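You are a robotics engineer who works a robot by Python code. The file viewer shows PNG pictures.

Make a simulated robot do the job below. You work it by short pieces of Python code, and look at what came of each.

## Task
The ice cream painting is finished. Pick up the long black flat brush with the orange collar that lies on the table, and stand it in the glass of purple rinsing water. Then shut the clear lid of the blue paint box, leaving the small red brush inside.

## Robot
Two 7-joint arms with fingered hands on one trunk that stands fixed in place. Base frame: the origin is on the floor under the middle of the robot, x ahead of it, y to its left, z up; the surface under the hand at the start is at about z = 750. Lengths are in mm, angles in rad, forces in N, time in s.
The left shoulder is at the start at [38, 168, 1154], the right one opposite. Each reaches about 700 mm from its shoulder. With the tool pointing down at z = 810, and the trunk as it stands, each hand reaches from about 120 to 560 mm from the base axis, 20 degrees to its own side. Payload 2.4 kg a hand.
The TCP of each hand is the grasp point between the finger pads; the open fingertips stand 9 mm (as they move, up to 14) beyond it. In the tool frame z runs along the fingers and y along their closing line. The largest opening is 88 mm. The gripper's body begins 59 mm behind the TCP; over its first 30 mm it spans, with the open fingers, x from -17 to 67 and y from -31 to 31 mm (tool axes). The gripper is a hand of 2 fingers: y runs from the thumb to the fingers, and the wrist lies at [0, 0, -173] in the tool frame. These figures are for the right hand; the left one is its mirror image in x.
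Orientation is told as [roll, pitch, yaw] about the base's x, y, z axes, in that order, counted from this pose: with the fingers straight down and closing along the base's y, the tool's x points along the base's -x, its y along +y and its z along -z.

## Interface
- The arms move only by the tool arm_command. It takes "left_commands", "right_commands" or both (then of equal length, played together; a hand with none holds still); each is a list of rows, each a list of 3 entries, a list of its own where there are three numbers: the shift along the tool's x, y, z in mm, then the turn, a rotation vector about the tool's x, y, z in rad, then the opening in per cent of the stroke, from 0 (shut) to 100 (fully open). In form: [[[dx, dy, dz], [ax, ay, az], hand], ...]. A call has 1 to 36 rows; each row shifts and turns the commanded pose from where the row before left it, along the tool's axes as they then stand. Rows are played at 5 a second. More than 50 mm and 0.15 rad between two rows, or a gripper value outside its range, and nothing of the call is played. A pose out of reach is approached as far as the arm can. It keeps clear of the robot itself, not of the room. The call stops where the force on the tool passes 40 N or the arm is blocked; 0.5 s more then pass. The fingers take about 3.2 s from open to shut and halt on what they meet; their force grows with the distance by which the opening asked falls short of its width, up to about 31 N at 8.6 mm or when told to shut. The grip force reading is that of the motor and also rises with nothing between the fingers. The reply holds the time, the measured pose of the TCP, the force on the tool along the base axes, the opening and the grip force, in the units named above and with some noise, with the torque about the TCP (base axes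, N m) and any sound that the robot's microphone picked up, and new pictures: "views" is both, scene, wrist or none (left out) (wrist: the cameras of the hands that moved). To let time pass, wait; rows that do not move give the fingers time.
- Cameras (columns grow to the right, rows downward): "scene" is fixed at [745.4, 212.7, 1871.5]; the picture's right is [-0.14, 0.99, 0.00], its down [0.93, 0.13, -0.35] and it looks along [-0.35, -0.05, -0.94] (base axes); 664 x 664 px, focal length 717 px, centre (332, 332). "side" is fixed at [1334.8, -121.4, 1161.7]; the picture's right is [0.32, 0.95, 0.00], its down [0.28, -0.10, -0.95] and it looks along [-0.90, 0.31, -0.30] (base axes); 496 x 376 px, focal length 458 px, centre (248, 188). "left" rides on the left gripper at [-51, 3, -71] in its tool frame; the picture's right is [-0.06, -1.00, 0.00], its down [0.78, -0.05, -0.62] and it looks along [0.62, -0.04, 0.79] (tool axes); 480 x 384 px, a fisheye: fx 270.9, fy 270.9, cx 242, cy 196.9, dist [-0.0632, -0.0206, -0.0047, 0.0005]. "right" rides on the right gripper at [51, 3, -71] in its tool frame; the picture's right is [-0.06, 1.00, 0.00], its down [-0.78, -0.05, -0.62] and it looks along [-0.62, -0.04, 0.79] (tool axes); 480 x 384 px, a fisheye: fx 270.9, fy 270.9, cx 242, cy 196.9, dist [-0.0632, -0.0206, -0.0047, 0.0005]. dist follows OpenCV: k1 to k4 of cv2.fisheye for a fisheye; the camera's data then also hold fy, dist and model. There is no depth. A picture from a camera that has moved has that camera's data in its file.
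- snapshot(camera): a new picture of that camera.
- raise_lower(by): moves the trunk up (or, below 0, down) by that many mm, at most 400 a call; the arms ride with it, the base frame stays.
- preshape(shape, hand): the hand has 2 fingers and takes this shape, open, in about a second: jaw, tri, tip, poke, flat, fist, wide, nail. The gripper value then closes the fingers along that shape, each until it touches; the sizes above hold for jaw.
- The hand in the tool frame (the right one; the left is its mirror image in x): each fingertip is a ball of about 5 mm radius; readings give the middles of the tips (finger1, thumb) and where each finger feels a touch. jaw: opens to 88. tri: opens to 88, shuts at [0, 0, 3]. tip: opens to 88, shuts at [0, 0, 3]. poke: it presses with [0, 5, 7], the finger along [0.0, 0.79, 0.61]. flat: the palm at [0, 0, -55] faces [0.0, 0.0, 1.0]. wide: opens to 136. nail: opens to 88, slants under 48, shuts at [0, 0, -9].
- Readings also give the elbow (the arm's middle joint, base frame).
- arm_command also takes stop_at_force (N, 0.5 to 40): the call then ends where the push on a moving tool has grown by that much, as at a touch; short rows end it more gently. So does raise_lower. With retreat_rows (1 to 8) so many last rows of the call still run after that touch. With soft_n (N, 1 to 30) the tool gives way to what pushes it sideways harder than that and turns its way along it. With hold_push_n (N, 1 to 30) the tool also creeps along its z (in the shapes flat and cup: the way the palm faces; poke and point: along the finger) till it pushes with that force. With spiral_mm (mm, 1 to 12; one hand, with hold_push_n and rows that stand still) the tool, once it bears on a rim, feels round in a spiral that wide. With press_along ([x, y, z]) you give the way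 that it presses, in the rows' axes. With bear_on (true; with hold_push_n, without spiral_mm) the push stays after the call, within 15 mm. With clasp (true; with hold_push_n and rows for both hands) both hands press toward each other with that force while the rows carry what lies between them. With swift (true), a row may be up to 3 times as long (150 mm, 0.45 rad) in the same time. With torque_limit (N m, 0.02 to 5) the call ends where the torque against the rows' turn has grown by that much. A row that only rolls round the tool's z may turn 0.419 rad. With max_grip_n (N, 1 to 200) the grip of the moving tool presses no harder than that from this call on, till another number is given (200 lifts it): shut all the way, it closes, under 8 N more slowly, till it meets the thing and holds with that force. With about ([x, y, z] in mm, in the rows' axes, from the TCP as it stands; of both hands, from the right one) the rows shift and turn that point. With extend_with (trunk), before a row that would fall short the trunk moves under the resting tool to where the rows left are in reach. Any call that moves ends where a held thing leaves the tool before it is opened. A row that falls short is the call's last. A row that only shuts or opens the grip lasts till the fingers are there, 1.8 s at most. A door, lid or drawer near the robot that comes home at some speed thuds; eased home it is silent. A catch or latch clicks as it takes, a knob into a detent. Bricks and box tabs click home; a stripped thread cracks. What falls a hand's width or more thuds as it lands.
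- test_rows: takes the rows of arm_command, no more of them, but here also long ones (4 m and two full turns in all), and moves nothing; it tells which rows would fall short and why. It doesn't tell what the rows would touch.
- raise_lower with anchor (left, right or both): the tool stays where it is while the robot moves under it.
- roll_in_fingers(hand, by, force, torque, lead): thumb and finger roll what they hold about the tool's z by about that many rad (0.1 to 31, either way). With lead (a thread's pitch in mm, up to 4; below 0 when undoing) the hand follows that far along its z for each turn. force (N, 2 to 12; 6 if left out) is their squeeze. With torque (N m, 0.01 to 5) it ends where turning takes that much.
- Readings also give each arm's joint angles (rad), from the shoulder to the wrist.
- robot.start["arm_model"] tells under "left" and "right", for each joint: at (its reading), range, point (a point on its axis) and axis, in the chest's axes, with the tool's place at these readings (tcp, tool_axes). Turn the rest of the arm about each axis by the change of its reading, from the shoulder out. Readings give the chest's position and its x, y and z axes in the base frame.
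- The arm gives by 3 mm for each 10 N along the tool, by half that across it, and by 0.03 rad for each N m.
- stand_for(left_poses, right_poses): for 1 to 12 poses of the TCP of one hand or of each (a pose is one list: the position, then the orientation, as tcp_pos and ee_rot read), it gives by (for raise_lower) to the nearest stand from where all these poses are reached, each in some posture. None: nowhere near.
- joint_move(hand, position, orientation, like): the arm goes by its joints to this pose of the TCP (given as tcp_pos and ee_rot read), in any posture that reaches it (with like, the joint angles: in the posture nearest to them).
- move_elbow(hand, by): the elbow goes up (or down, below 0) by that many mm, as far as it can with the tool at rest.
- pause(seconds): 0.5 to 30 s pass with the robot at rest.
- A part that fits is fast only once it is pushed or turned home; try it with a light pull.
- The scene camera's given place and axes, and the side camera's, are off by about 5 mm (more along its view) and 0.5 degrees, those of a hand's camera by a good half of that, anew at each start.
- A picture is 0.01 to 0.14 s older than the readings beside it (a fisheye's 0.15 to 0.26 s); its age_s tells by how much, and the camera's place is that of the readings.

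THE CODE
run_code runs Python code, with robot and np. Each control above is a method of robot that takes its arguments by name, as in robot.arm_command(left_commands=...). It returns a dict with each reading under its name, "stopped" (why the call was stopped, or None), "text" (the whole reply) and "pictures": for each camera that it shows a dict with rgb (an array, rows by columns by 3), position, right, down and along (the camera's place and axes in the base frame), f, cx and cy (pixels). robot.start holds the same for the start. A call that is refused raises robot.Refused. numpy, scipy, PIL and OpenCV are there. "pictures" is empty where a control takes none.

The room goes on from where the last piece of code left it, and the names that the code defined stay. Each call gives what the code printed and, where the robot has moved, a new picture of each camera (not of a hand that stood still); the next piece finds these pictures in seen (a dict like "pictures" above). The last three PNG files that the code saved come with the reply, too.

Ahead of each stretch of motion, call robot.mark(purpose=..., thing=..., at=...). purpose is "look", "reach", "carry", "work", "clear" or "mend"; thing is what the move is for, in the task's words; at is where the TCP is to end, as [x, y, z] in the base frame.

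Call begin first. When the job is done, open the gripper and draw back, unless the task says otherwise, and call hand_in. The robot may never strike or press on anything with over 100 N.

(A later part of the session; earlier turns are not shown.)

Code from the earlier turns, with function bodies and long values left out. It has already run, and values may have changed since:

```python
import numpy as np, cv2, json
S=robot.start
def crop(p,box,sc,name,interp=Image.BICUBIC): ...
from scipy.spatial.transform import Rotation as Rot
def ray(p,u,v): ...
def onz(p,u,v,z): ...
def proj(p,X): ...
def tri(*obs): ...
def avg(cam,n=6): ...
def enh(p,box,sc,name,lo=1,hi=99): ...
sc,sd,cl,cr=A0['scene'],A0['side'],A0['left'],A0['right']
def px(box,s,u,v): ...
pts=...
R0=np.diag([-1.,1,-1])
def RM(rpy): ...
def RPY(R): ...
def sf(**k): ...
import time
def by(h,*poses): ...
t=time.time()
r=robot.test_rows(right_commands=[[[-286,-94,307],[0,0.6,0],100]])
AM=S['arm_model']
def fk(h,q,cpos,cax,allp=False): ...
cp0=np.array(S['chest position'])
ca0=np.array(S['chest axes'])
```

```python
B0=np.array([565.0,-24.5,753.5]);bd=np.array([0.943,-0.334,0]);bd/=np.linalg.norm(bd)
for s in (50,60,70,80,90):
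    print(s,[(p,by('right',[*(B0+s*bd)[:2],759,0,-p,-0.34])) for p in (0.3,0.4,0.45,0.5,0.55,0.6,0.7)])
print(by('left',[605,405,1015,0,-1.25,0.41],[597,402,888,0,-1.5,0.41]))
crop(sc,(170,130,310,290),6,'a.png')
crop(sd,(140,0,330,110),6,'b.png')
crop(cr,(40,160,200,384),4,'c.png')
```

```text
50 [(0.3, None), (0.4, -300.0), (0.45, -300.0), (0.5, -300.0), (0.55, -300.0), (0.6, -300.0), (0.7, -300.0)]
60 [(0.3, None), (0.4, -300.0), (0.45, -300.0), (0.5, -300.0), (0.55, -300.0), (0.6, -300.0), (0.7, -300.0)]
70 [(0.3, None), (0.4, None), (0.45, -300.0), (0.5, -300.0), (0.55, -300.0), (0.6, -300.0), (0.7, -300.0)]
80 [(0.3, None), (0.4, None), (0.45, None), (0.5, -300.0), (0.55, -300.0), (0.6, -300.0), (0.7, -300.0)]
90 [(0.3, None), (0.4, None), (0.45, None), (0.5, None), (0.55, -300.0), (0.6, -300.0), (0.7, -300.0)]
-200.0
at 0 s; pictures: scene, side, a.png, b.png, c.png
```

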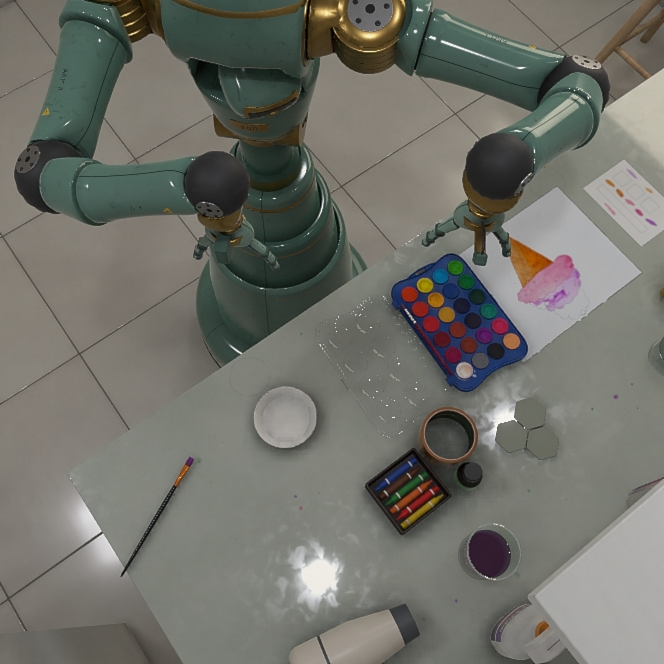

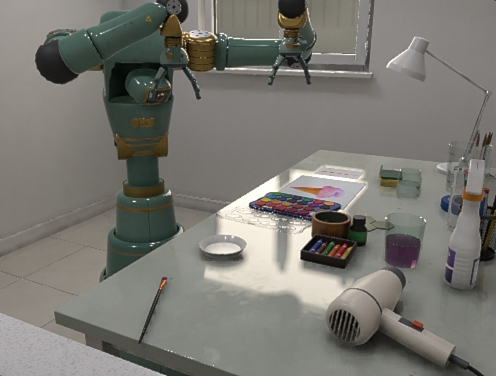

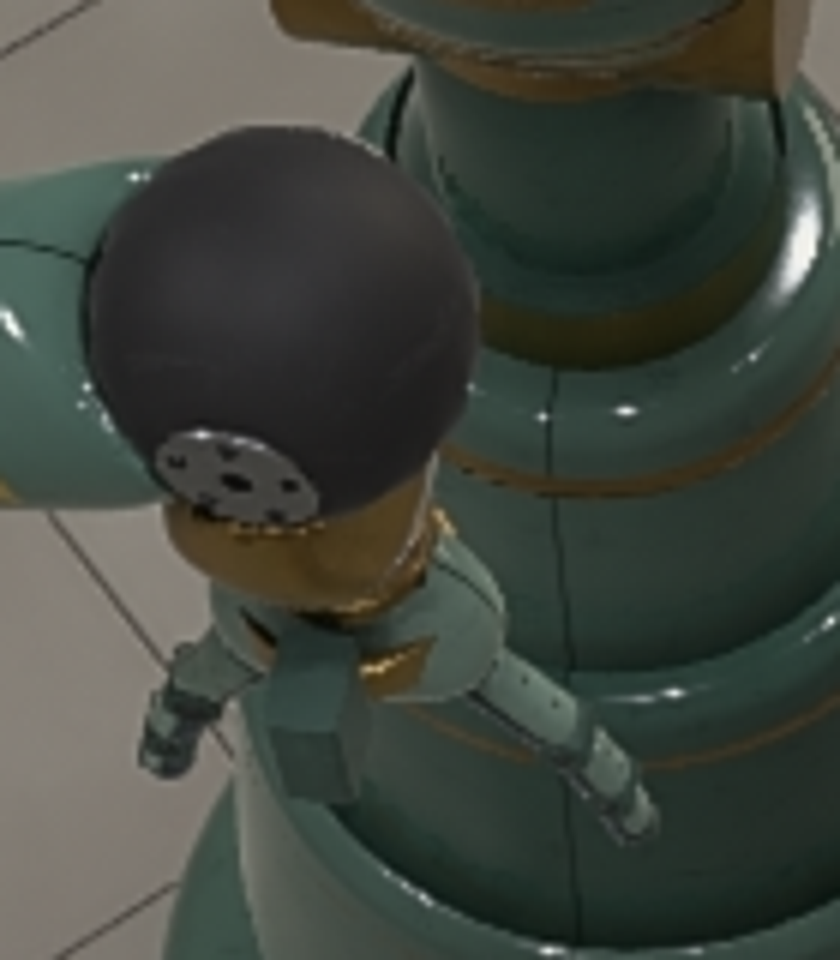

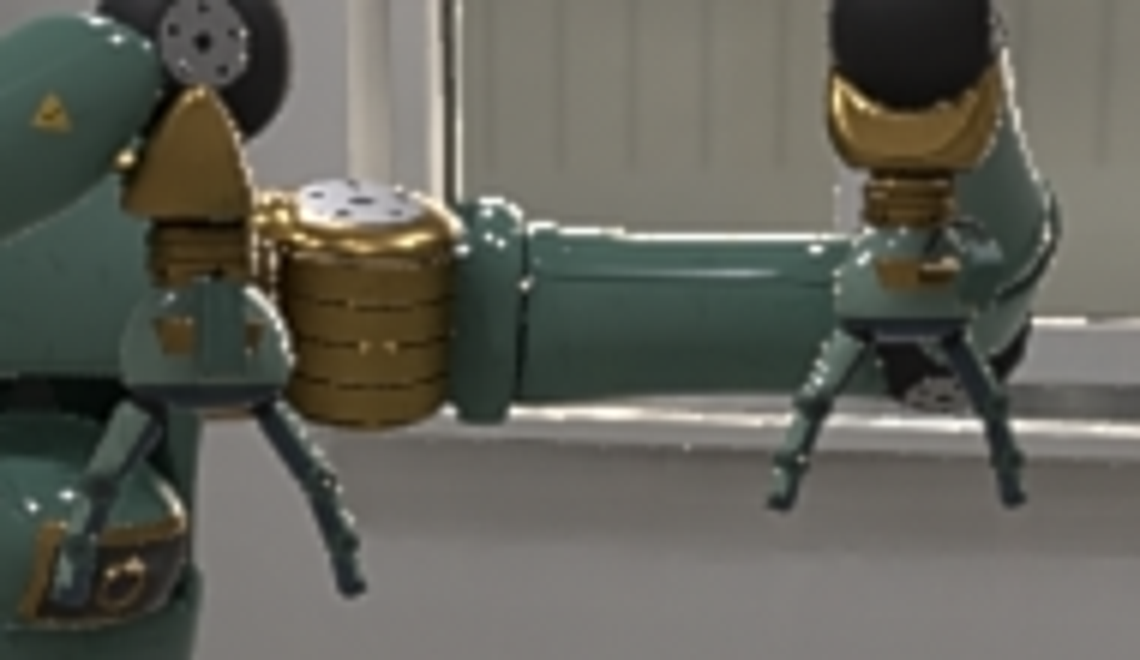

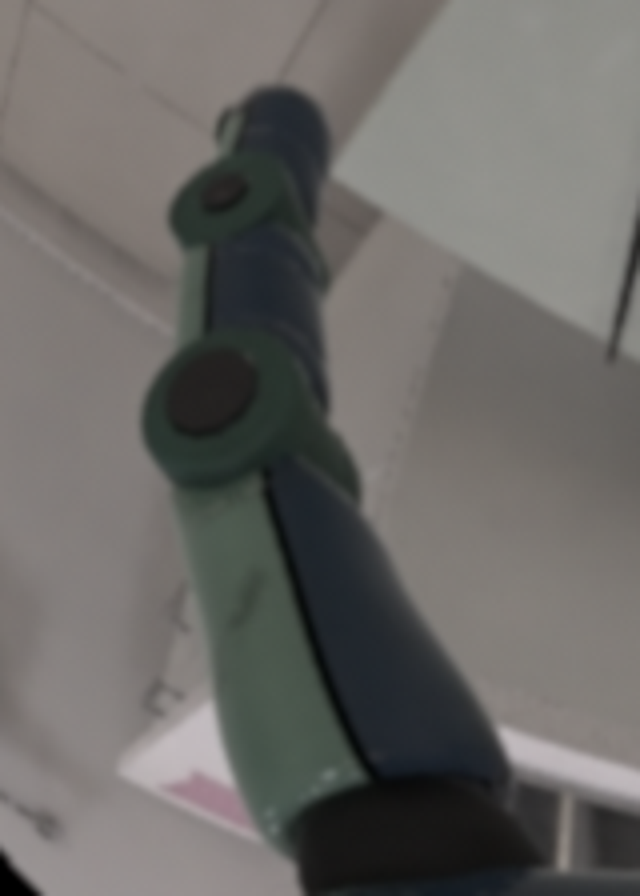

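```python
from scipy.spatial.transform import Slerp, RotationSpline
from scipy.interpolate import CubicSpline, PchipInterpolator
from scipy.optimize import least_squares
ST=dict(S)
def upd(r,show=True):
    for k,v in r.items():
        if k!='pictures': ST[k]=v
    if show: print(r['text'])
    return r
def pose(h): return np.array(ST[h+'_tcp_pos'],float),RM(ST[h+'_ee_rot'])
def rows_from(start,seq):
    X,R=start;rows=[]
    for X1,R1,g in seq:
        rows.append([[float(a) for a in R.T@(X1-X)],[float(a) for a in Rot.from_matrix(R.T@R1).as_rotvec()],float(g)])
        X,R=X1,R1
    return rows
def path(wps,n,ts=None,ease=True):
    # wps: list of (X,R,g), the first is the start
    Xs=np.array([w[0] for w in wps],float);Rs=Rot.from_matrix(np.array([w[1] for w in wps]));gs=[w[2] for w in wps]
    if ts is None:
        d=[max(np.linalg.norm(Xs[i+1]-Xs[i])/50,(Rs[i].inv()*Rs[i+1]).magnitude()/0.15,1e-3) for i in range(len(wps)-1)]
        ts=np.r_[0,np.cumsum(d)]/sum(d)
    u=np.arange(1,n+1)/n
    if ease: u=0.5*u+0.5*(3*u**2-2*u**3)
    u=np.clip(u,0,ts[-1])
    f=PchipInterpolator(ts,Xs);sl=Slerp(ts,Rs)
    return [(f(a),sl(a).as_matrix(),np.interp(a,ts,gs)) for a in u]
def mx(rows): return max(np.linalg.norm(r[0]) for r in rows),max(np.linalg.norm(r[1]) for r in rows)
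G=B0+65*bd
robot.mark(purpose='reach',thing='long black flat brush with the orange collar',at=[float(G[0]),float(G[1]),759.0])
r=upd(robot.raise_lower(by=-230))
```

```text
time_s: 3.5
left_tcp_pos: [305.5, 328.4, 856.6]
left_ee_rot: [-0.002, 0.001, 0.0]
left_wrist_force: [0.5, -0.4, -0.5]
left_moment: [-0.01, 0.0, -0.02]
left_gripper_width: 87.9
left_grip_force: 0.0
left_shape: jaw
left_fingertips: [[0.5, 49.1, 3.3], [-0.3, -49.4, 3.7]]
left_joint angles: [1.073, 1.578, -0.394, 2.145, 1.833, -1.944, 2.19]
left_elbow: [97.9, 437.2, 937.9]
right_tcp_pos: [353.1, 45.2, 834.7]
right_ee_rot: [-0.003, 0.001, 0.003]
right_wrist_force: [-0.1, 0.0, 0.6]
right_moment: [0.03, 0.0, -0.01]
right_gripper_width: 87.9
right_grip_force: 0.0
right_shape: jaw
right_fingertips: [[-0.3, 48.8, 3.4], [-0.6, -49.7, 3.1]]
right_joint angles: [1.688, 0.148, -1.127, 1.845, 1.578, -2.012, 0.101]
right_elbow: [346.4, -186.7, 904.6]
trunk travel left (down, up): [-154.0, 696.0]
chest position: [59.2, 1.7, 924.9]
chest axes: [[0.9738, -0.0004, -0.2275], [0.0, 1.0, -0.0016], [0.2275, 0.0016, 0.9738]]
at 3 s; pictures: scene, right, left, side
```

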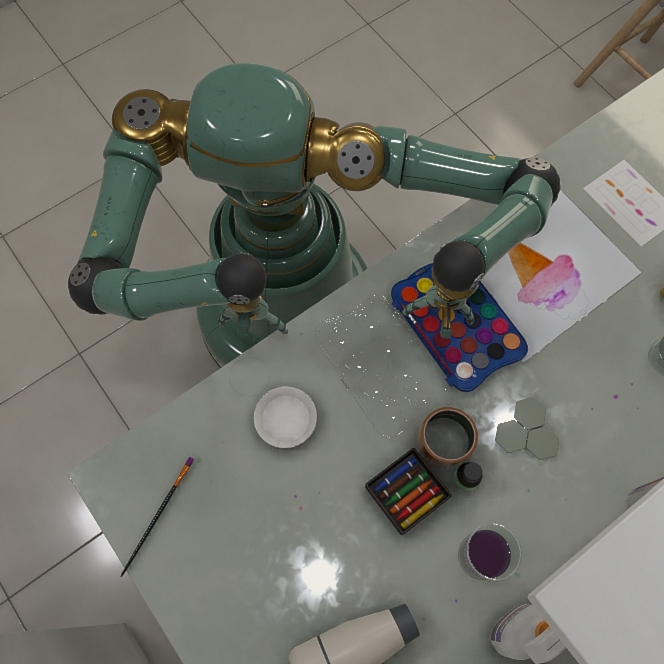

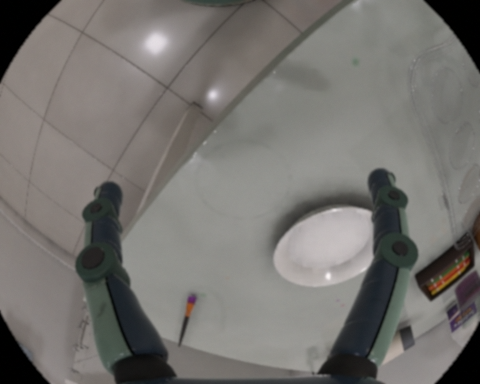

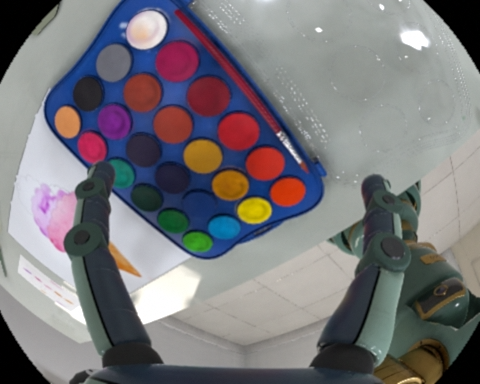

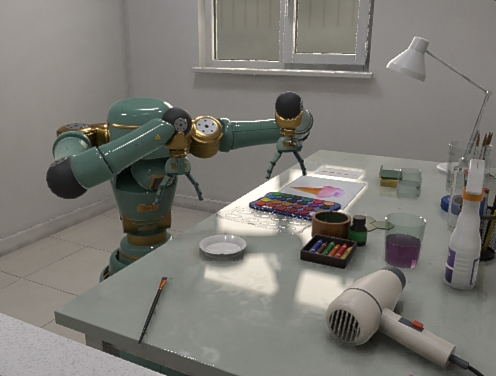

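```python
A1={c:avg(c,6) for c in ['left','right','scene','side']}
enh(A1['right'],(380,20,480,260),6,'a.png',3,99.5)
enh(A1['left'],(160,0,480,230),4,'b.png',3,99.5)
crop(A1['left'],(30,0,350,280),4,'c.png')
for s in (60,70,80):
    print(s,[(p,by('right',[*(B0+s*bd)[:2],759,0,-p,-0.34])) for p in (0.35,0.4,0.45,0.5,0.55,0.6)])
```

```text
60 [(0.35, None), (0.4, -100.0), (0.45, -100.0), (0.5, -100.0), (0.55, -100.0), (0.6, -100.0)]
70 [(0.35, None), (0.4, None), (0.45, -100.0), (0.5, -100.0), (0.55, -100.0), (0.6, -100.0)]
80 [(0.35, None), (0.4, None), (0.45, None), (0.5, -100.0), (0.55, -100.0), (0.6, -100.0)]
at 3 s; pictures: scene, side, a.png, b.png, c.png
```

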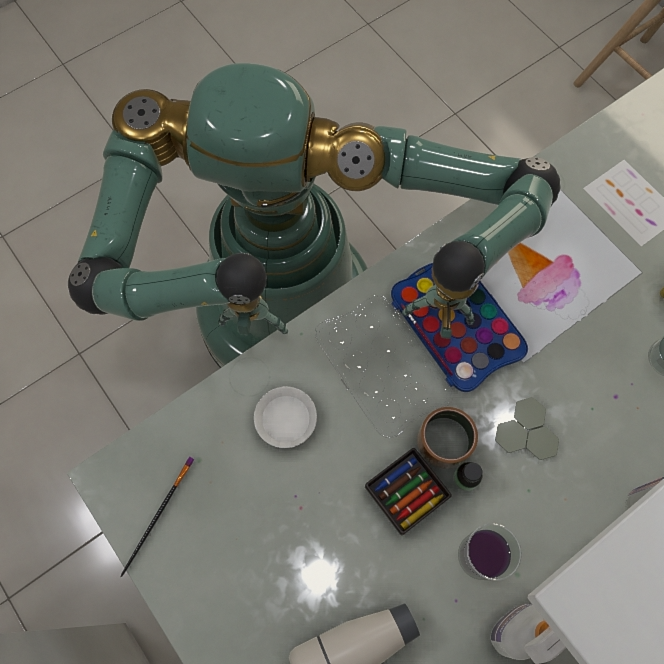

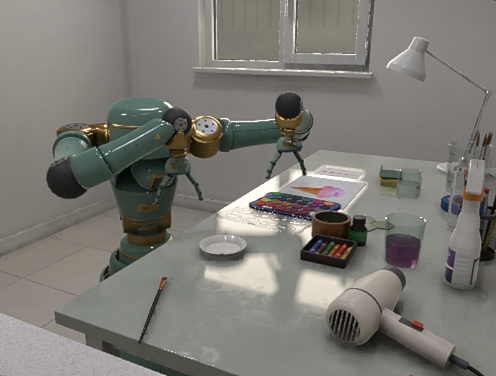

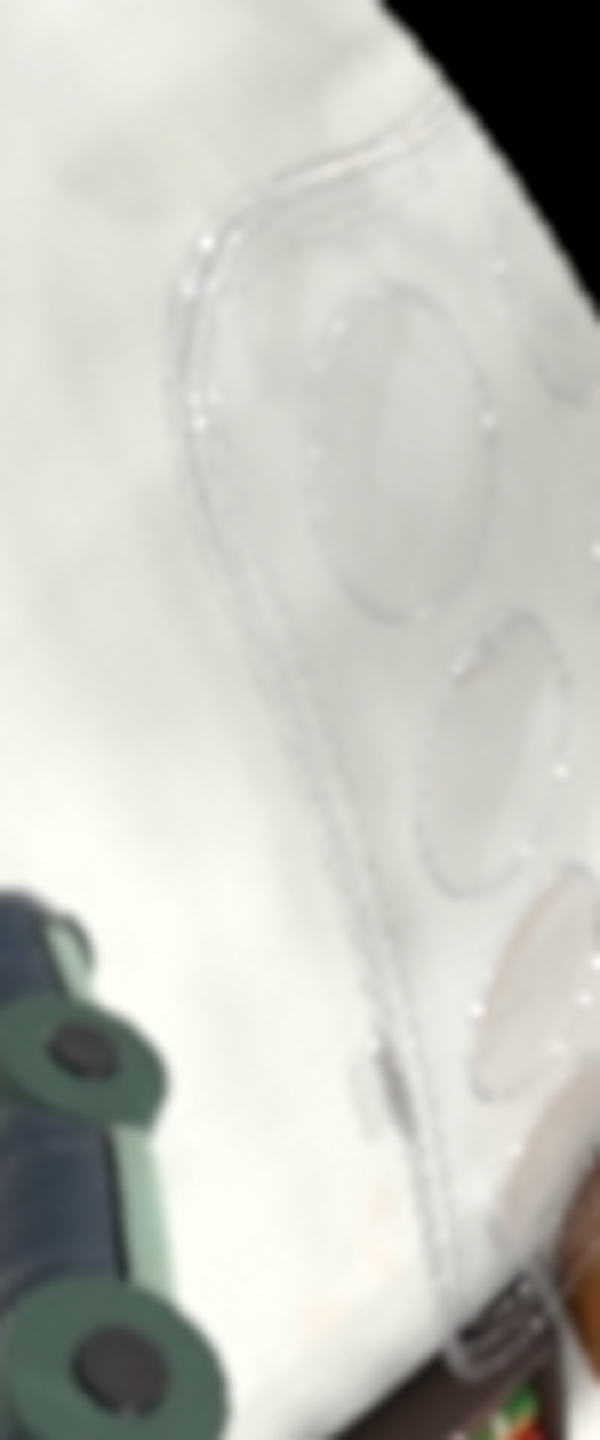

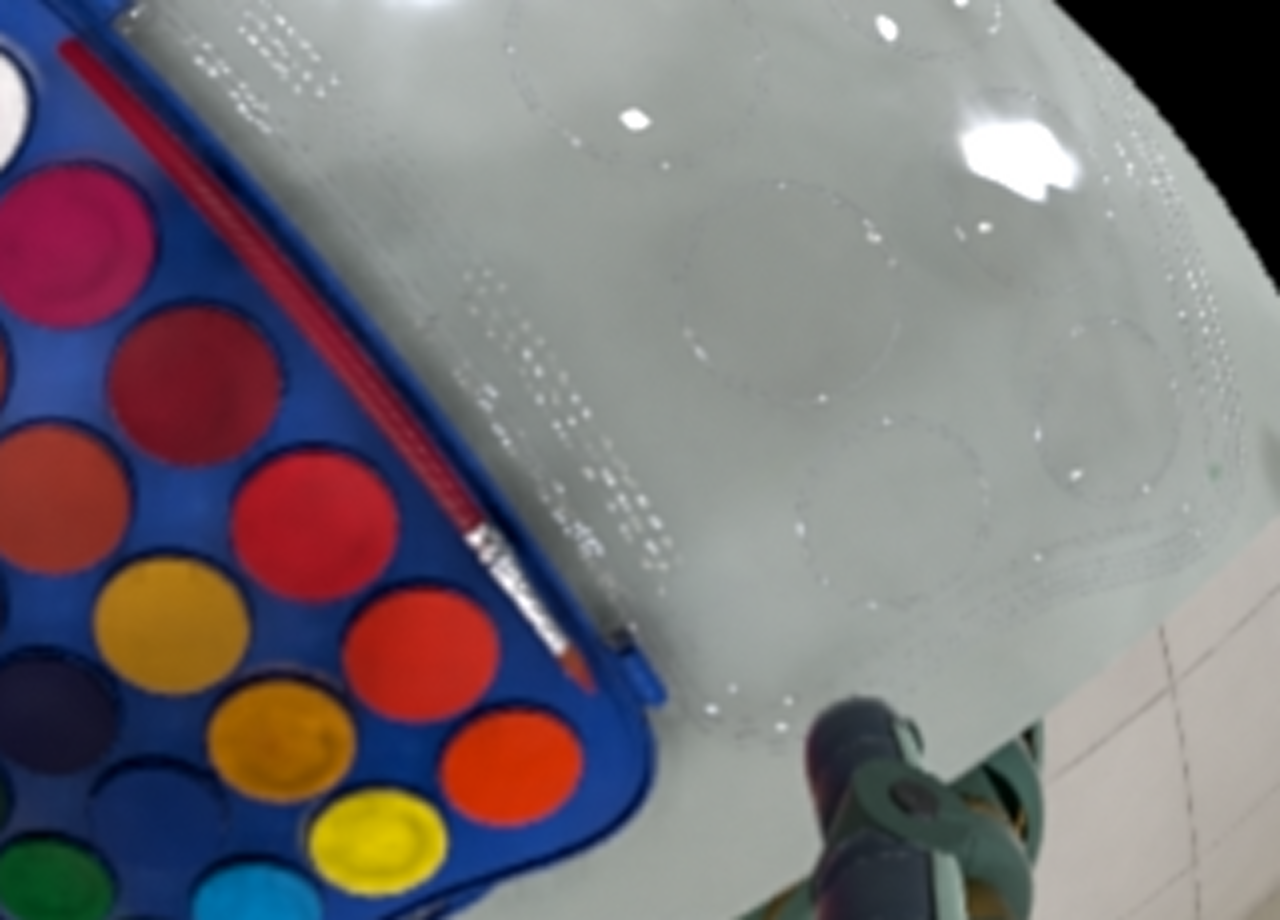

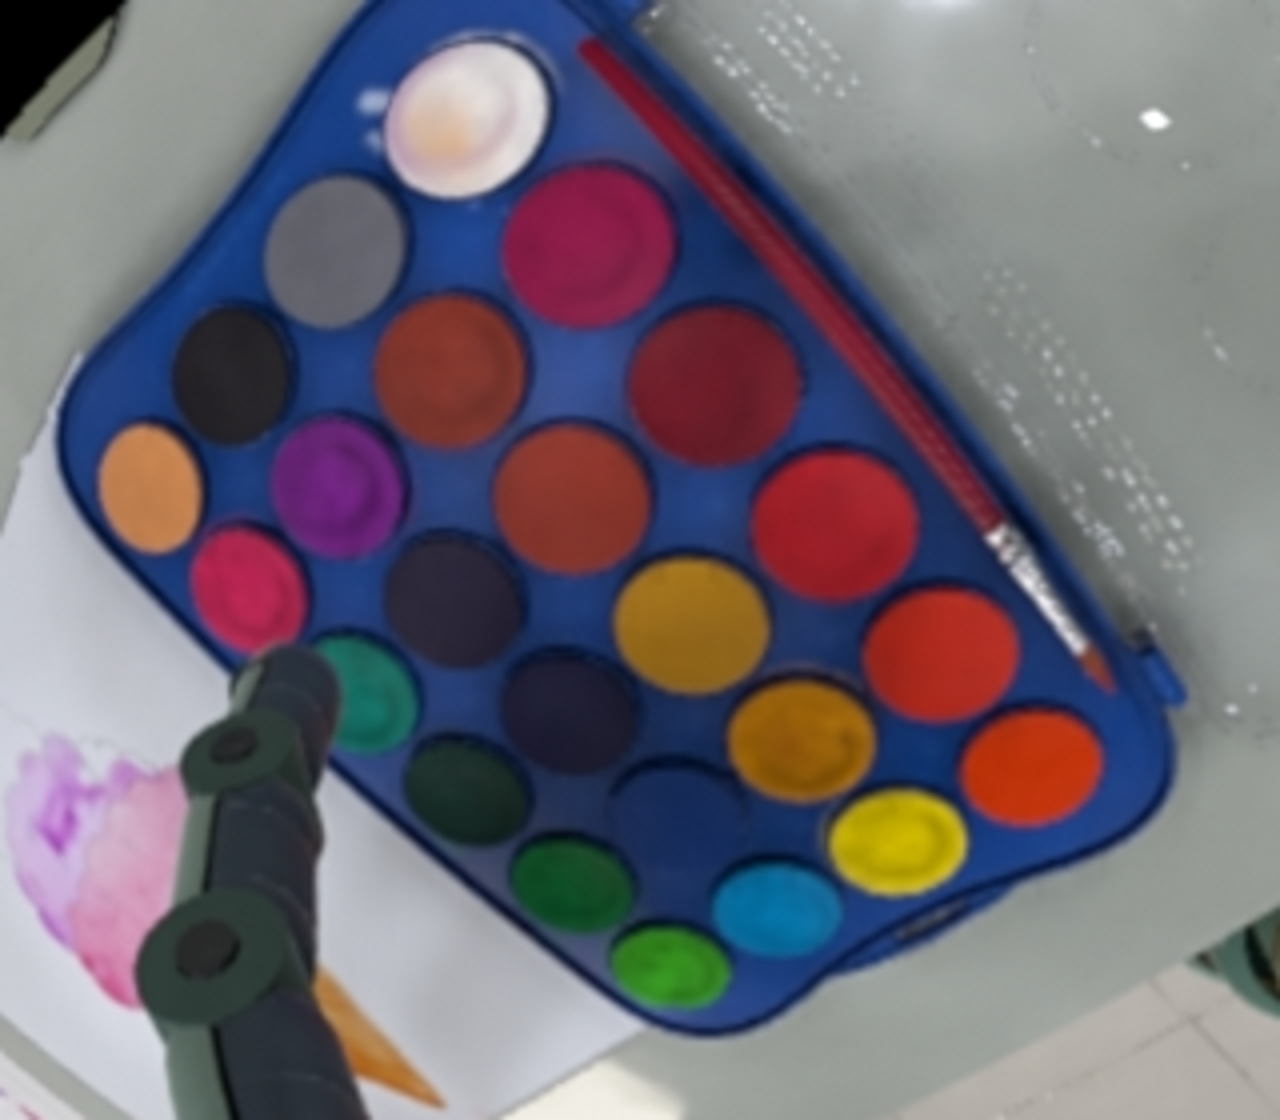

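```python
OBS={}
def add(name,cam,p,uv,w=1.0): OBS.setdefault(name,[]).append((cam,p,np.array(uv,float),w))
def camname(p): return {id(sc):'scene',id(sd):'side',id(cl):'left',id(cr):'right'}[id(p)]
for k in ['tip','collar_end','end','corner','greenspot','cap']:
    for p,u,v in pts[k]: add(k,camname(p),p,(u,v),0.5 if k in('corner','cap') else 1)
for k,uv in dict(ro=(438,257),wh=(657,561),ye=(500,221),gr=(622,150),pe=(846,444),pi=(800,383),oc=(587,339),gy=(721,522),pu=(737,421),cy=(561,185),gs2=(5,415)).items(): add(k,'scene',sc,px((300,230),4,*uv))
for k,uv in dict(ro=(665,404),wh=(401,92),ye=(596,449),gr=(466,538),pe=(205,255),pi=(257,310),oc=(493,326),gy=(331,146),pu=(321,256),cy=(530,494),gs2=(1096,250)).items(): add(k,'left',cl,px((100,0),4,*uv))
for k,uv in dict(ro=(1031,766),wh=(467,119),ye=(898,841),gr=(670,966),pe=(151,487),pi=(249,588),oc=(691,625),gy=(334,251),pu=(338,487),cy=(777,909)).items(): add(k,'left',A1['left'],px((30,0),4,*uv))
add('gs2','left',A1['left'],px((160,0),4,1214,470));add('gs2','right',A1['right'],(355.5,62))
for k,uv in dict(wh=(1019,235),oc=(978,80),pe=(1086,180),gy=(1046,214),gs2=(574,107)).items(): add(k,'right',cr,px((100,0),3,*uv))
for k,uv in dict(ro=(352,216),ye=(381,199),gr=(433,169),pe=(697,216),pi=(641,207),oc=(483,218)).items(): add(k,'side',sd,px((190,160),5,*uv))
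KN=[]
def tipw(St,h,i): return np.array(St[h+'_tcp_pos'])+RM(St[h+'_ee_rot'])@np.array(St[h+'_fingertips'][i])
KN+=[('scene',sc,px((170,130),6,163,758),tipw(S,'right',1),0.5),('scene',sc,px((170,130),6,640,822),tipw(S,'right',0),0.5),
('scene',sc,px((300,230),4,505,48),tipw(S,'left',1),0.5),('scene',sc,px((300,230),4,826,92),tipw(S,'left',0),0.5),
('side',sd,px((140,0),6,72,590),tipw(S,'right',1),0.7),('side',sd,px((140,0),6,349,583),tipw(S,'right',0),0.7),
('side',sd,px((140,0),6,781,496),tipw(S,'left',1),0.7),('side',sd,px((140,0),6,1012,494),tipw(S,'left',0),0.7),
('right',cr,(110.5,193.8),tipw(S,'right',1),0.3),('right',cr,px((100,0),3,838,540),tipw(S,'right',0),0.3),
('left',cl,(373.8,186.3),tipw(S,'left',1),0.3),('left',cl,(103.3,172.5),tipw(S,'left',0),0.3)]
CN=['scene','side','left','right']
CORR={c:np.zeros(6) for c in CN}
def cor(cam,p,c=None):
    c=CORR[cam] if c is None else c
    M=np.array([p['right'],p['down'],p['along']]).T
    q=dict(p);q['position']=p['position']+M@c[:3];M2=M@Rot.from_rotvec(c[3:]).as_matrix()
    q['right'],q['down'],q['along']=M2.T;return q
def BA(show=True):
    names=[k for k in OBS if len(OBS[k])>1]
    x0=np.r_[np.concatenate([CORR[c] for c in CN]),np.concatenate([tri(*[(p,*uv) for c,p,uv,w in OBS[k]])[0] for k in names])]
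    def res(x):
        C={c:x[6*i:6*i+6] for i,c in enumerate(CN)};out=[]
        for i,k in enumerate(names):
            for c,p,uv,w in OBS[k]: out+=list((proj(cor(c,p,C[c]),x[24+3*i:27+3*i])[0]-uv)*w/0.5)
        for c,p,uv,X,w in KN: out+=list((proj(cor(c,p,C[c]),X)[0]-np.array(uv))*w/0.5)
        for c in CN:
            s=1 if c in('scene','side') else 0.55
            out+=list(C[c]/(np.array([4,4,8,.007,.007,.007])*s))
        return np.array(out)
    sol=least_squares(res,x0,x_scale=np.r_[np.tile([1,1,1,.002,.002,.002],4),np.ones(3*len(names))],loss='soft_l1',f_scale=2)
    for i,c in enumerate(CN): CORR[c]=sol.x[6*i:6*i+6]
    PT={k:sol.x[24+3*i:27+3*i] for i,k in enumerate(names)}
    if show:
        print('rms',np.sqrt(np.mean(sol.fun**2)),np.abs(sol.fun).max())
        for c in CN: print(c,CORR[c][:3],np.degrees(CORR[c][3:]))
        for k in PT: print(k,PT[k])
    return PT
PT=BA()
def T(*o): return tri(*[(cor(c,p),*uv) for c,p,uv in o])
print('tab',T(('scene',sc,(345,384.3)),('right',cr,(354,99.3)),('right',A1['right'],(446.2,201.3))))
print('rim',T(('scene',sc,pts['glassrim'][0][1:]),('side',sd,pts['glassrim'][1][1:])))
```

```text
rms 0.6127715175146191 2.5700080640538143
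scene [ 3.896 -4.627 -5.886] [ 0.43   0.289 -0.275]
side [-3.728 -1.405 -1.457] [ 0.198 -0.174 -0.11 ]
left [0.345 1.393 0.519] [0.243 0.218 0.567]
right [-2.563 -2.131  2.596] [ 0.184 -0.152 -0.128]
tip [556.028 -25.496 753.131]
collar_end [602.533 -40.973 755.797]
end [744.137 -92.105 751.815]
corner [ 609.026 -213.156  747.452]
greenspot [557.648 -14.594 749.238]
cap [525.694 404.669 809.583]
ro [229.14  284.295 758.882]
wh [351.848 387.741 758.013]
ye [208.519 309.081 759.017]
gr [166.732 358.561 758.405]
pe [289.64  461.997 758.092]
pi [264.861 441.663 757.365]
oc [257.368 350.552 758.508]
gy [331.074 412.704 758.264]
pu [285.886 416.243 758.308]
cy [187.68  333.708 759.06 ]
gs2 [323.697 112.093 752.152]
tab (array([410.089, 197.609, 782.056]), [0.6, 0.4, 1.0])
rim (array([639.855, 435.991, 842.16 ]), [0.3, 0.3])
at 3 s; pictures: none, as the robot has not moved
```

```python
B0=PT['tip'].copy();bd=PT['end']-PT['tip'];bd[2]=0;BL=np.linalg.norm(bd);bd/=BL
yawb=np.arctan2(bd[1],bd[0]);print(BL,yawb)
G=B0+70*bd;G[2]=759.5
RG=RM([0,-0.42,yawb])
H=G-40*RG[:,2]
X,R=pose('right')
seq=path([(X,R,100),(H,RG,24)],14)
seq=[(a,b,max(24,100-7*(i+1))) for i,(a,b,g) in enumerate(seq)]
rows=rows_from((X,R),seq);print(mx(rows))
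t=robot.test_rows(right_commands=rows_from((X,R),seq+[(G-[0,0,4],RG,24)]));print(t['text'])
if 'fall short' not in t['text']:
    robot.mark(purpose='reach',thing='long black flat brush with the orange collar',at=G.tolist())
    r=upd(robot.arm_command(right_commands=rows))
    A2={'right':avg('right',5)}
    crop(A2['right'],(140,60,340,300),4,'a.png')
```

```text
199.55437989591476 -0.3403235945613351
(np.float64(24.128728758780763), np.float64(0.04812767642373426))
every row is in reach
right fingertips at the last pose, as now bent (base frame): [[641.0, -4.0, 753.0], [607.0, -97.0, 753.0]]
time_s: 7.3
left_tcp_pos: [305.7, 328.9, 856.1]
left_ee_rot: [-0.002, 0.001, 0.0]
left_wrist_force: [-0.1, 0.8, -0.6]
left_moment: [-0.01, 0.03, 0.01]
left_gripper_width: 87.9
left_grip_force: 0.1
left_shape: jaw
left_fingertips: [[0.5, 49.1, 3.3], [-0.3, -49.4, 3.7]]
left_joint angles: [1.073, 1.583, -0.394, 2.143, 1.834, -1.939, 2.187]
left_elbow: [98.9, 438.1, 935.7]
right_tcp_pos: [607.4, -42.0, 796.3]
right_ee_rot: [0.004, -0.418, -0.344]
right_wrist_force: [-0.2, -0.6, -0.4]
right_moment: [0.0, -0.02, -0.01]
right_gripper_width: 19.7
right_grip_force: 0.1
right_shape: jaw
right_fingertips: [[0.2, 16.3, 4.5], [0.3, -16.3, 2.7]]
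right_joint angles: [1.857, 0.168, -1.538, 0.991, 1.213, -1.466, -0.396]
right_elbow: [347.4, -183.7, 937.4]
right joints allow a turn about the tool's z of: [3.491, -2.618]
trunk travel left (down, up): [-154.0, 696.0]
chest position: [59.7, 1.5, 924.5]
chest axes: [[0.9736, -0.0003, -0.2282], [0.0, 1.0, -0.0014], [0.2282, 0.0014, 0.9736]]
at 7 s; pictures: scene, right, side, a.png
```

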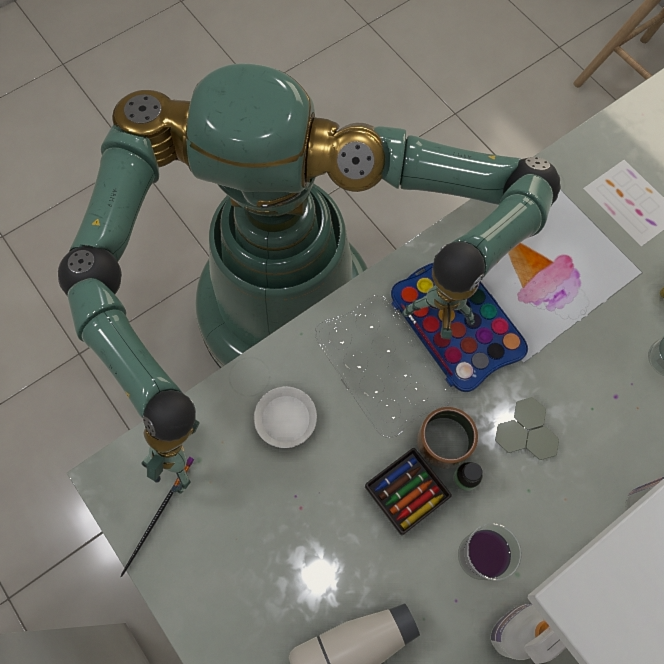

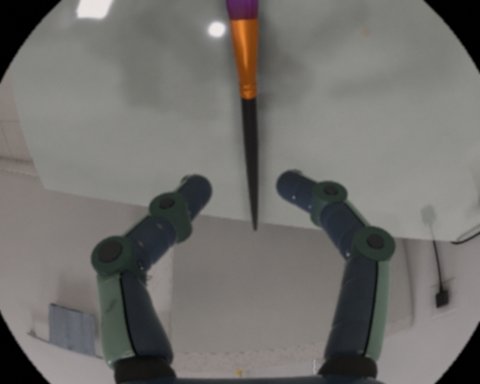

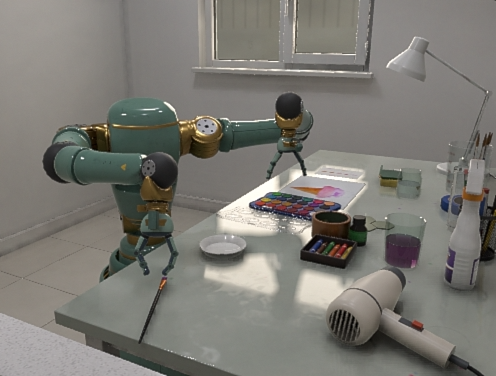

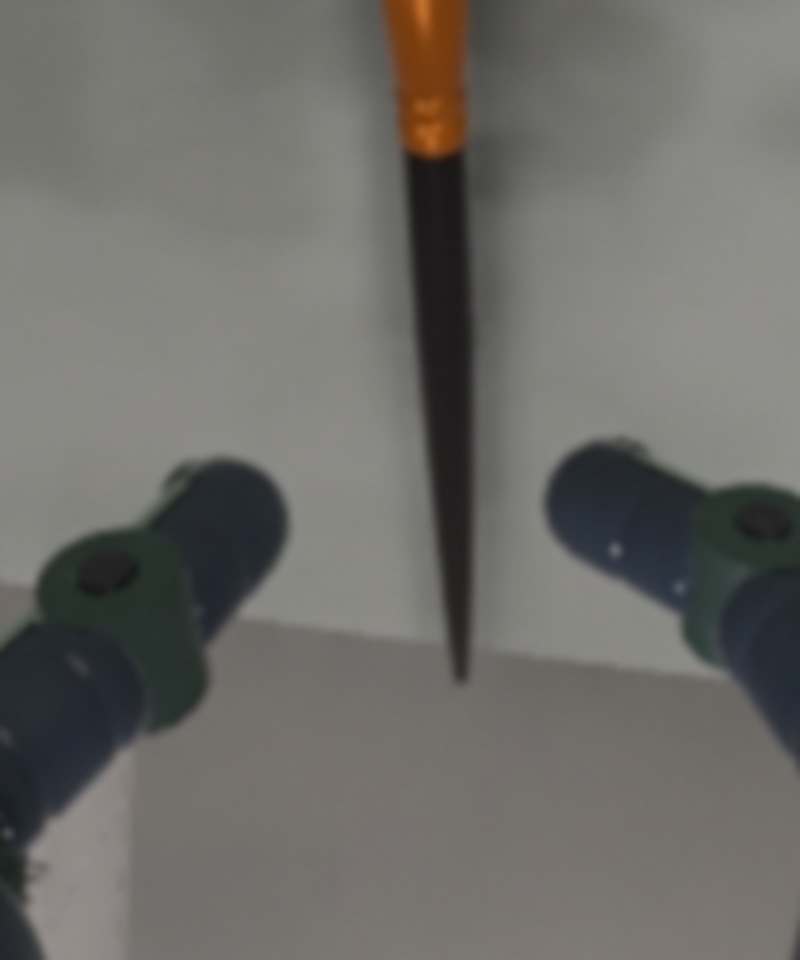

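```python
ST2=dict(ST)
add('collar_end','right',A2['right'],(248.7,97.5),0.5);add('end','right',A2['right'],(255.2,230.8))
KN+=[('right',A2['right'],(197,190),tipw(ST2,'right',1),0.3),('right',A2['right'],(290.8,185.5),tipw(ST2,'right',0),0.3)]
add('os','right',A2['right'],(365.5,31),0.7);add('os','scene',sc,px((90,430),6,726,314),0.7)
PT=BA()
p=cor('right',A2['right']);g=p['rgb'].mean(2)
X,R=pose('right')
for v in (105,115,125,135,145,160,175,190,205,215,225):
    row=g[v,228:272];bg=np.linspace(row[:5].mean(),row[-5:].mean(),44);m=np.clip((bg*0.85-row)/(bg*0.85-row.min()),0,1)
    u=228.5+(m*np.arange(44)).sum()/m.sum();w=m.sum()
    Q=onz(p,u,v+.5,753.5);wd=np.linalg.norm(onz(p,u-w/2,v+.5,753.5)-onz(p,u+w/2,v+.5,753.5))
    print(v,round(u,1),Q,'s',round((Q-PT['tip'])@bd,1),'w',round(wd,1),'tool',R.T@(Q-X))
for uv in ((197,190),(290.8,185.5)):
    o,d=ray(p,*uv);o=R.T@(o-X);d=R.T@d;print(o+d*(-o[0]/d[0]))
print(robot.snapshot(camera='right')['text'])
```

```text
rms 0.7676059927344232 4.585640070288764
scene [ 4.45  -5.669 -3.696] [ 0.364  0.296 -0.423]
side [-1.246 -4.058  1.785] [ 0.086 -0.272 -0.26 ]
left [0.065 1.53  0.509] [0.259 0.266 0.49 ]
right [-1.    -2.468  3.262] [ 0.084 -0.116 -0.251]
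tip [556.356 -23.582 754.094]
collar_end [602.762 -38.837 756.818]
end [744.522 -89.139 753.882]
corner [ 609.705 -210.553  748.463]
greenspot [557.947 -12.706 750.227]
cap [525.11  405.145 810.972]
ro [229.43  284.519 759.351]
wh [351.689 387.984 758.361]
ye [208.768 309.212 759.427]
gr [166.876 358.54  758.71 ]
pe [289.451 461.975 758.55 ]
pi [264.769 441.632 757.858]
oc [257.507 350.664 759.025]
gy [330.889 412.909 758.539]
pu [285.692 416.419 758.464]
cy [187.808 333.759 759.318]
gs2 [324.018 112.975 752.692]
os [588.36   13.436 750.7  ]
105 250.4 [609.948 -40.786 753.5  ] s 56.3 w 6.8 tool [15.556  1.842 39.93 ]
115 250.3 [615.537 -43.04  753.5  ] s 62.3 w 6.6 tool [10.053  1.596 42.373]
125 250.7 [621.636 -45.212 753.5  ] s 68.8 w 6.9 tool [ 4.136  1.597 45.002]
135 251.4 [628.257 -47.473 753.5  ] s 75.8 w 7.0 tool [-2.257  1.691 47.842]
145 251.9 [635.41  -50.017 753.5  ] s 83.3 w 7.1 tool [-9.195  1.695 50.924]
160 252.4 [647.41  -54.368 753.5  ] s 96.1 w 6.7 tool [-20.861   1.626  56.105]
175 253.2 [661.491 -59.232 753.5  ] s 111.0 w 6.5 tool [-34.475   1.771  62.153]
190 253.6 [678.127 -65.28  753.5  ] s 128.7 w 5.8 tool [-50.652   1.66   69.338]
205 254.3 [698.518 -72.452 753.5  ] s 150.3 w 5.1 tool [-70.406   1.75   78.112]
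215 254.7 [714.899 -78.206 753.5  ] s 167.7 w 4.5 tool [-86.273   1.829  85.161]
225 255.2 [734.273 -85.037 753.5  ] s 188.2 w 2.9 tool [-105.047    1.899   93.5  ]
[  0.    -17.356   3.51 ]
[ 0.    13.592  3.616]
taken
at 7 s; pictures: none, as the robot has not moved
```

```python
X,R=H.copy(),RG.copy()
G2=G+2.6*RG[:,1]
top=G2+[0,0,6]
seq=[(X+(top-X)*(i+1)/7,RG,24) for i in range(7)]+[(top-[0,0,1.1*(i+1)],RG,24) for i in range(10)]
rows=rows_from((X,R),seq)
robot.mark(purpose='reach',thing='long black flat brush with the orange collar',at=G2.tolist())
r=upd(robot.arm_command(right_commands=rows,stop_at_force=2.5))
p=avg('right',3);crop(p,(160,100,340,280),5,'a.png')
crop(avg('side',3),(110,260,200,350),8,'b.png')
```

```text
time_s: 10.9
left_tcp_pos: [304.7, 327.8, 856.4]
left_ee_rot: [-0.002, 0.001, -0.001]
left_wrist_force: [-0.2, 0.3, -0.1]
left_moment: [0.02, 0.0, 0.0]
left_gripper_width: 87.9
left_grip_force: 0.1
left_shape: jaw
left_fingertips: [[0.5, 49.1, 3.3], [-0.3, -49.4, 3.7]]
left_joint angles: [1.073, 1.583, -0.394, 2.143, 1.834, -1.941, 2.187]
left_elbow: [98.9, 438.1, 935.7]
right_tcp_pos: [622.3, -48.0, 760.5]
right_ee_rot: [0.004, -0.418, -0.344]
right_wrist_force: [0.5, -0.1, 0.4]
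right_moment: [0.0, 0.04, 0.0]
right_gripper_width: 21.1
right_grip_force: 0.1
right_shape: jaw
right_fingertips: [[0.2, 16.3, 4.5], [0.3, -16.3, 2.7]]
right_touch: [[2.9, 16.4, 9.3], -]
right_joint angles: [1.787, 0.108, -1.548, 0.831, 1.178, -1.374, -0.468]
right_elbow: [346.1, -169.7, 919.7]
right joints allow a turn about the tool's z of: [3.665, -2.443]
trunk travel left (down, up): [-154.0, 696.0]
chest position: [59.7, 1.6, 924.5]
chest axes: [[0.9736, -0.0004, -0.2282], [0.0, 1.0, -0.0015], [0.2282, 0.0015, 0.9736]]
stopped in row 15 (right hand): the force on the tool changed by as much as was asked; the commanded pose now lies on the row's line, as far along as the tool got
at 11 s; pictures: scene, right, side, a.png, b.png
```

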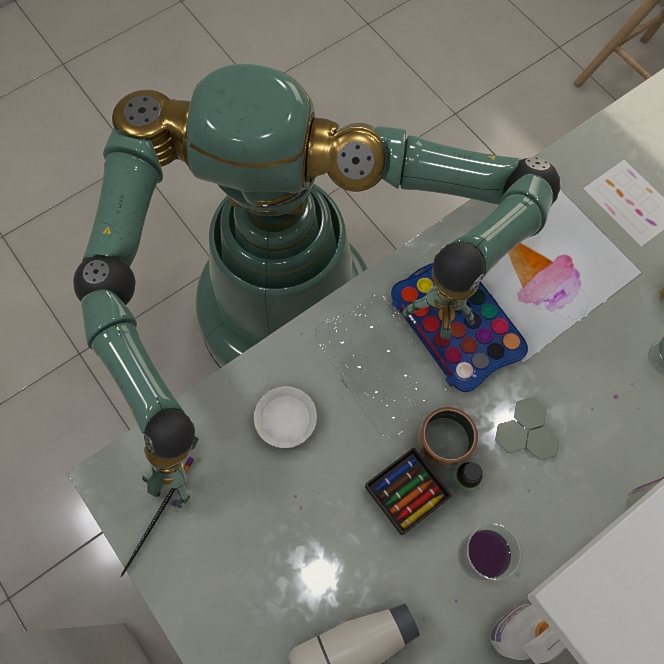

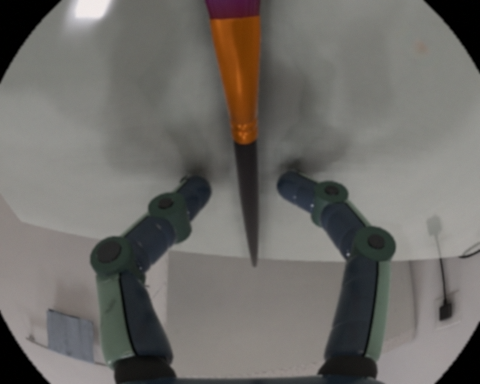

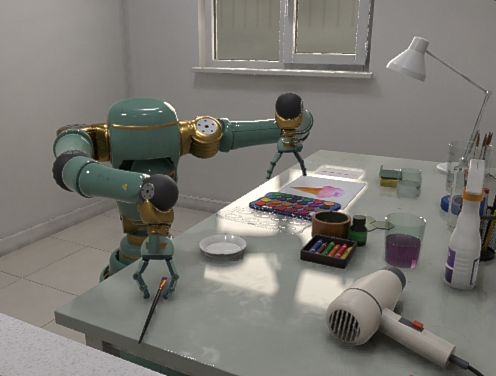

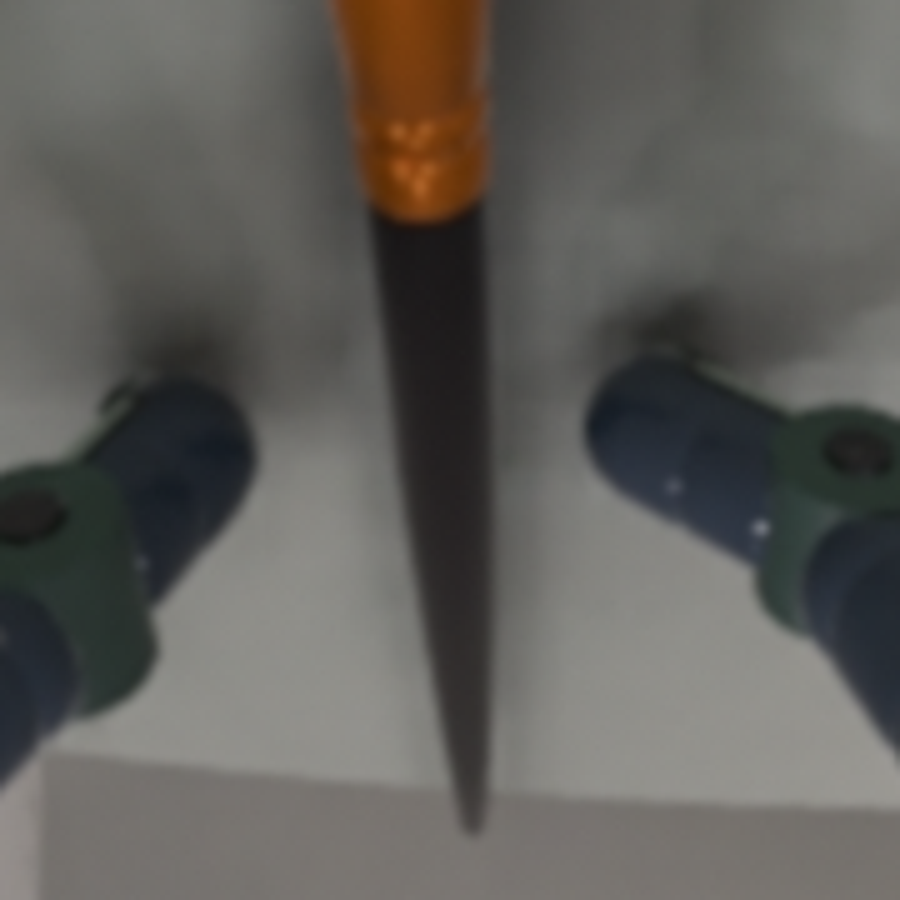

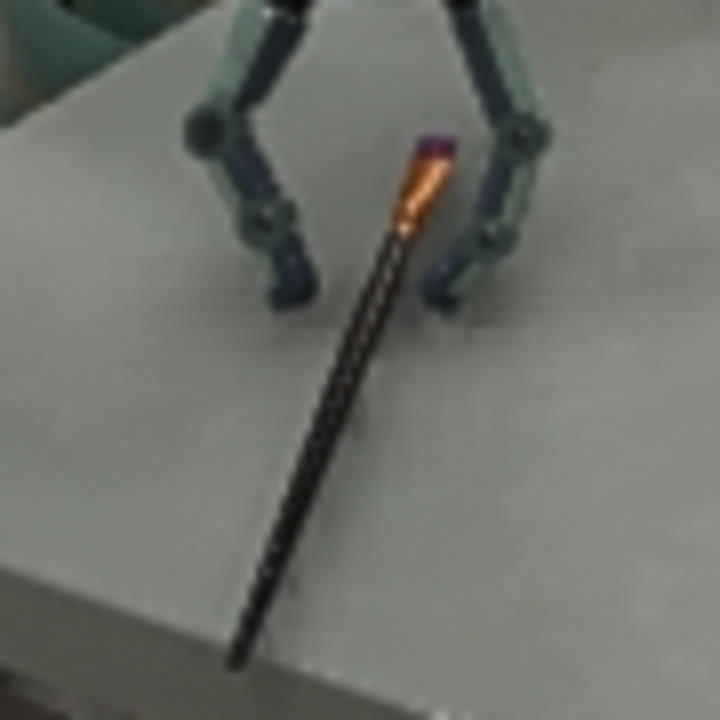

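```python
robot.mark(purpose='reach',thing='long black flat brush with the orange collar',at=G2.tolist())
Z=[0,0,0]
dn=(RG.T@np.array([0,0,-1.])).tolist()
r=upd(robot.arm_command(right_commands=[[Z,Z,24],[Z,Z,0],[Z,Z,0],[Z,Z,0],[Z,Z,0]],hold_push_n=3,press_along=dn,max_grip_n=8))
p=avg('right',3);crop(p,(160,100,340,280),5,'a.png')
crop(avg('side',3),(110,260,200,350),8,'b.png')
```

```text
time_s: 13.1
left_tcp_pos: [304.5, 328.0, 856.4]
left_ee_rot: [-0.002, 0.001, 0.0]
left_wrist_force: [0.2, 0.1, 0.1]
left_mean force: [0.01, -0.13, 0.2]
left_moment: [0.0, -0.03, 0.01]
left_gripper_width: 87.9
left_grip_force: 0.1
left_shape: jaw
left_fingertips: [[0.5, 49.1, 3.3], [-0.3, -49.4, 3.7]]
left_joint angles: [1.073, 1.581, -0.394, 2.143, 1.833, -1.941, 2.187]
left_elbow: [100.2, 436.2, 937.4]
right_tcp_pos: [624.6, -45.5, 760.0]
right_ee_rot: [0.004, -0.418, -0.344]
right_wrist_force: [1.0, 0.8, 2.8]
right_mean force: [-0.05, -0.16, 3.36]
right_moment: [0.02, -0.02, 0.01]
right_gripper_width: 2.6
right_grip_force: 5.0
right_shape: jaw
right_fingertips: [[-0.4, 4.8, 2.5], [-0.1, -5.2, 1.8]]
right_touch: [[0.3, 3.1, 5.3], [0.2, -1.8, 3.4]]
right_joint angles: [1.787, 0.108, -1.545, 0.831, 1.176, -1.375, -0.471]
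right_elbow: [346.1, -169.7, 919.7]
right joints allow a turn about the tool's z of: [3.665, -2.443]
trunk travel left (down, up): [-154.0, 696.0]
chest position: [59.3, 1.7, 924.6]
chest axes: [[0.9737, -0.0003, -0.2278], [-0.0001, 1.0, -0.0016], [0.2278, 0.0016, 0.9737]]
at 13 s; pictures: scene, right, side, a.png, b.png
```

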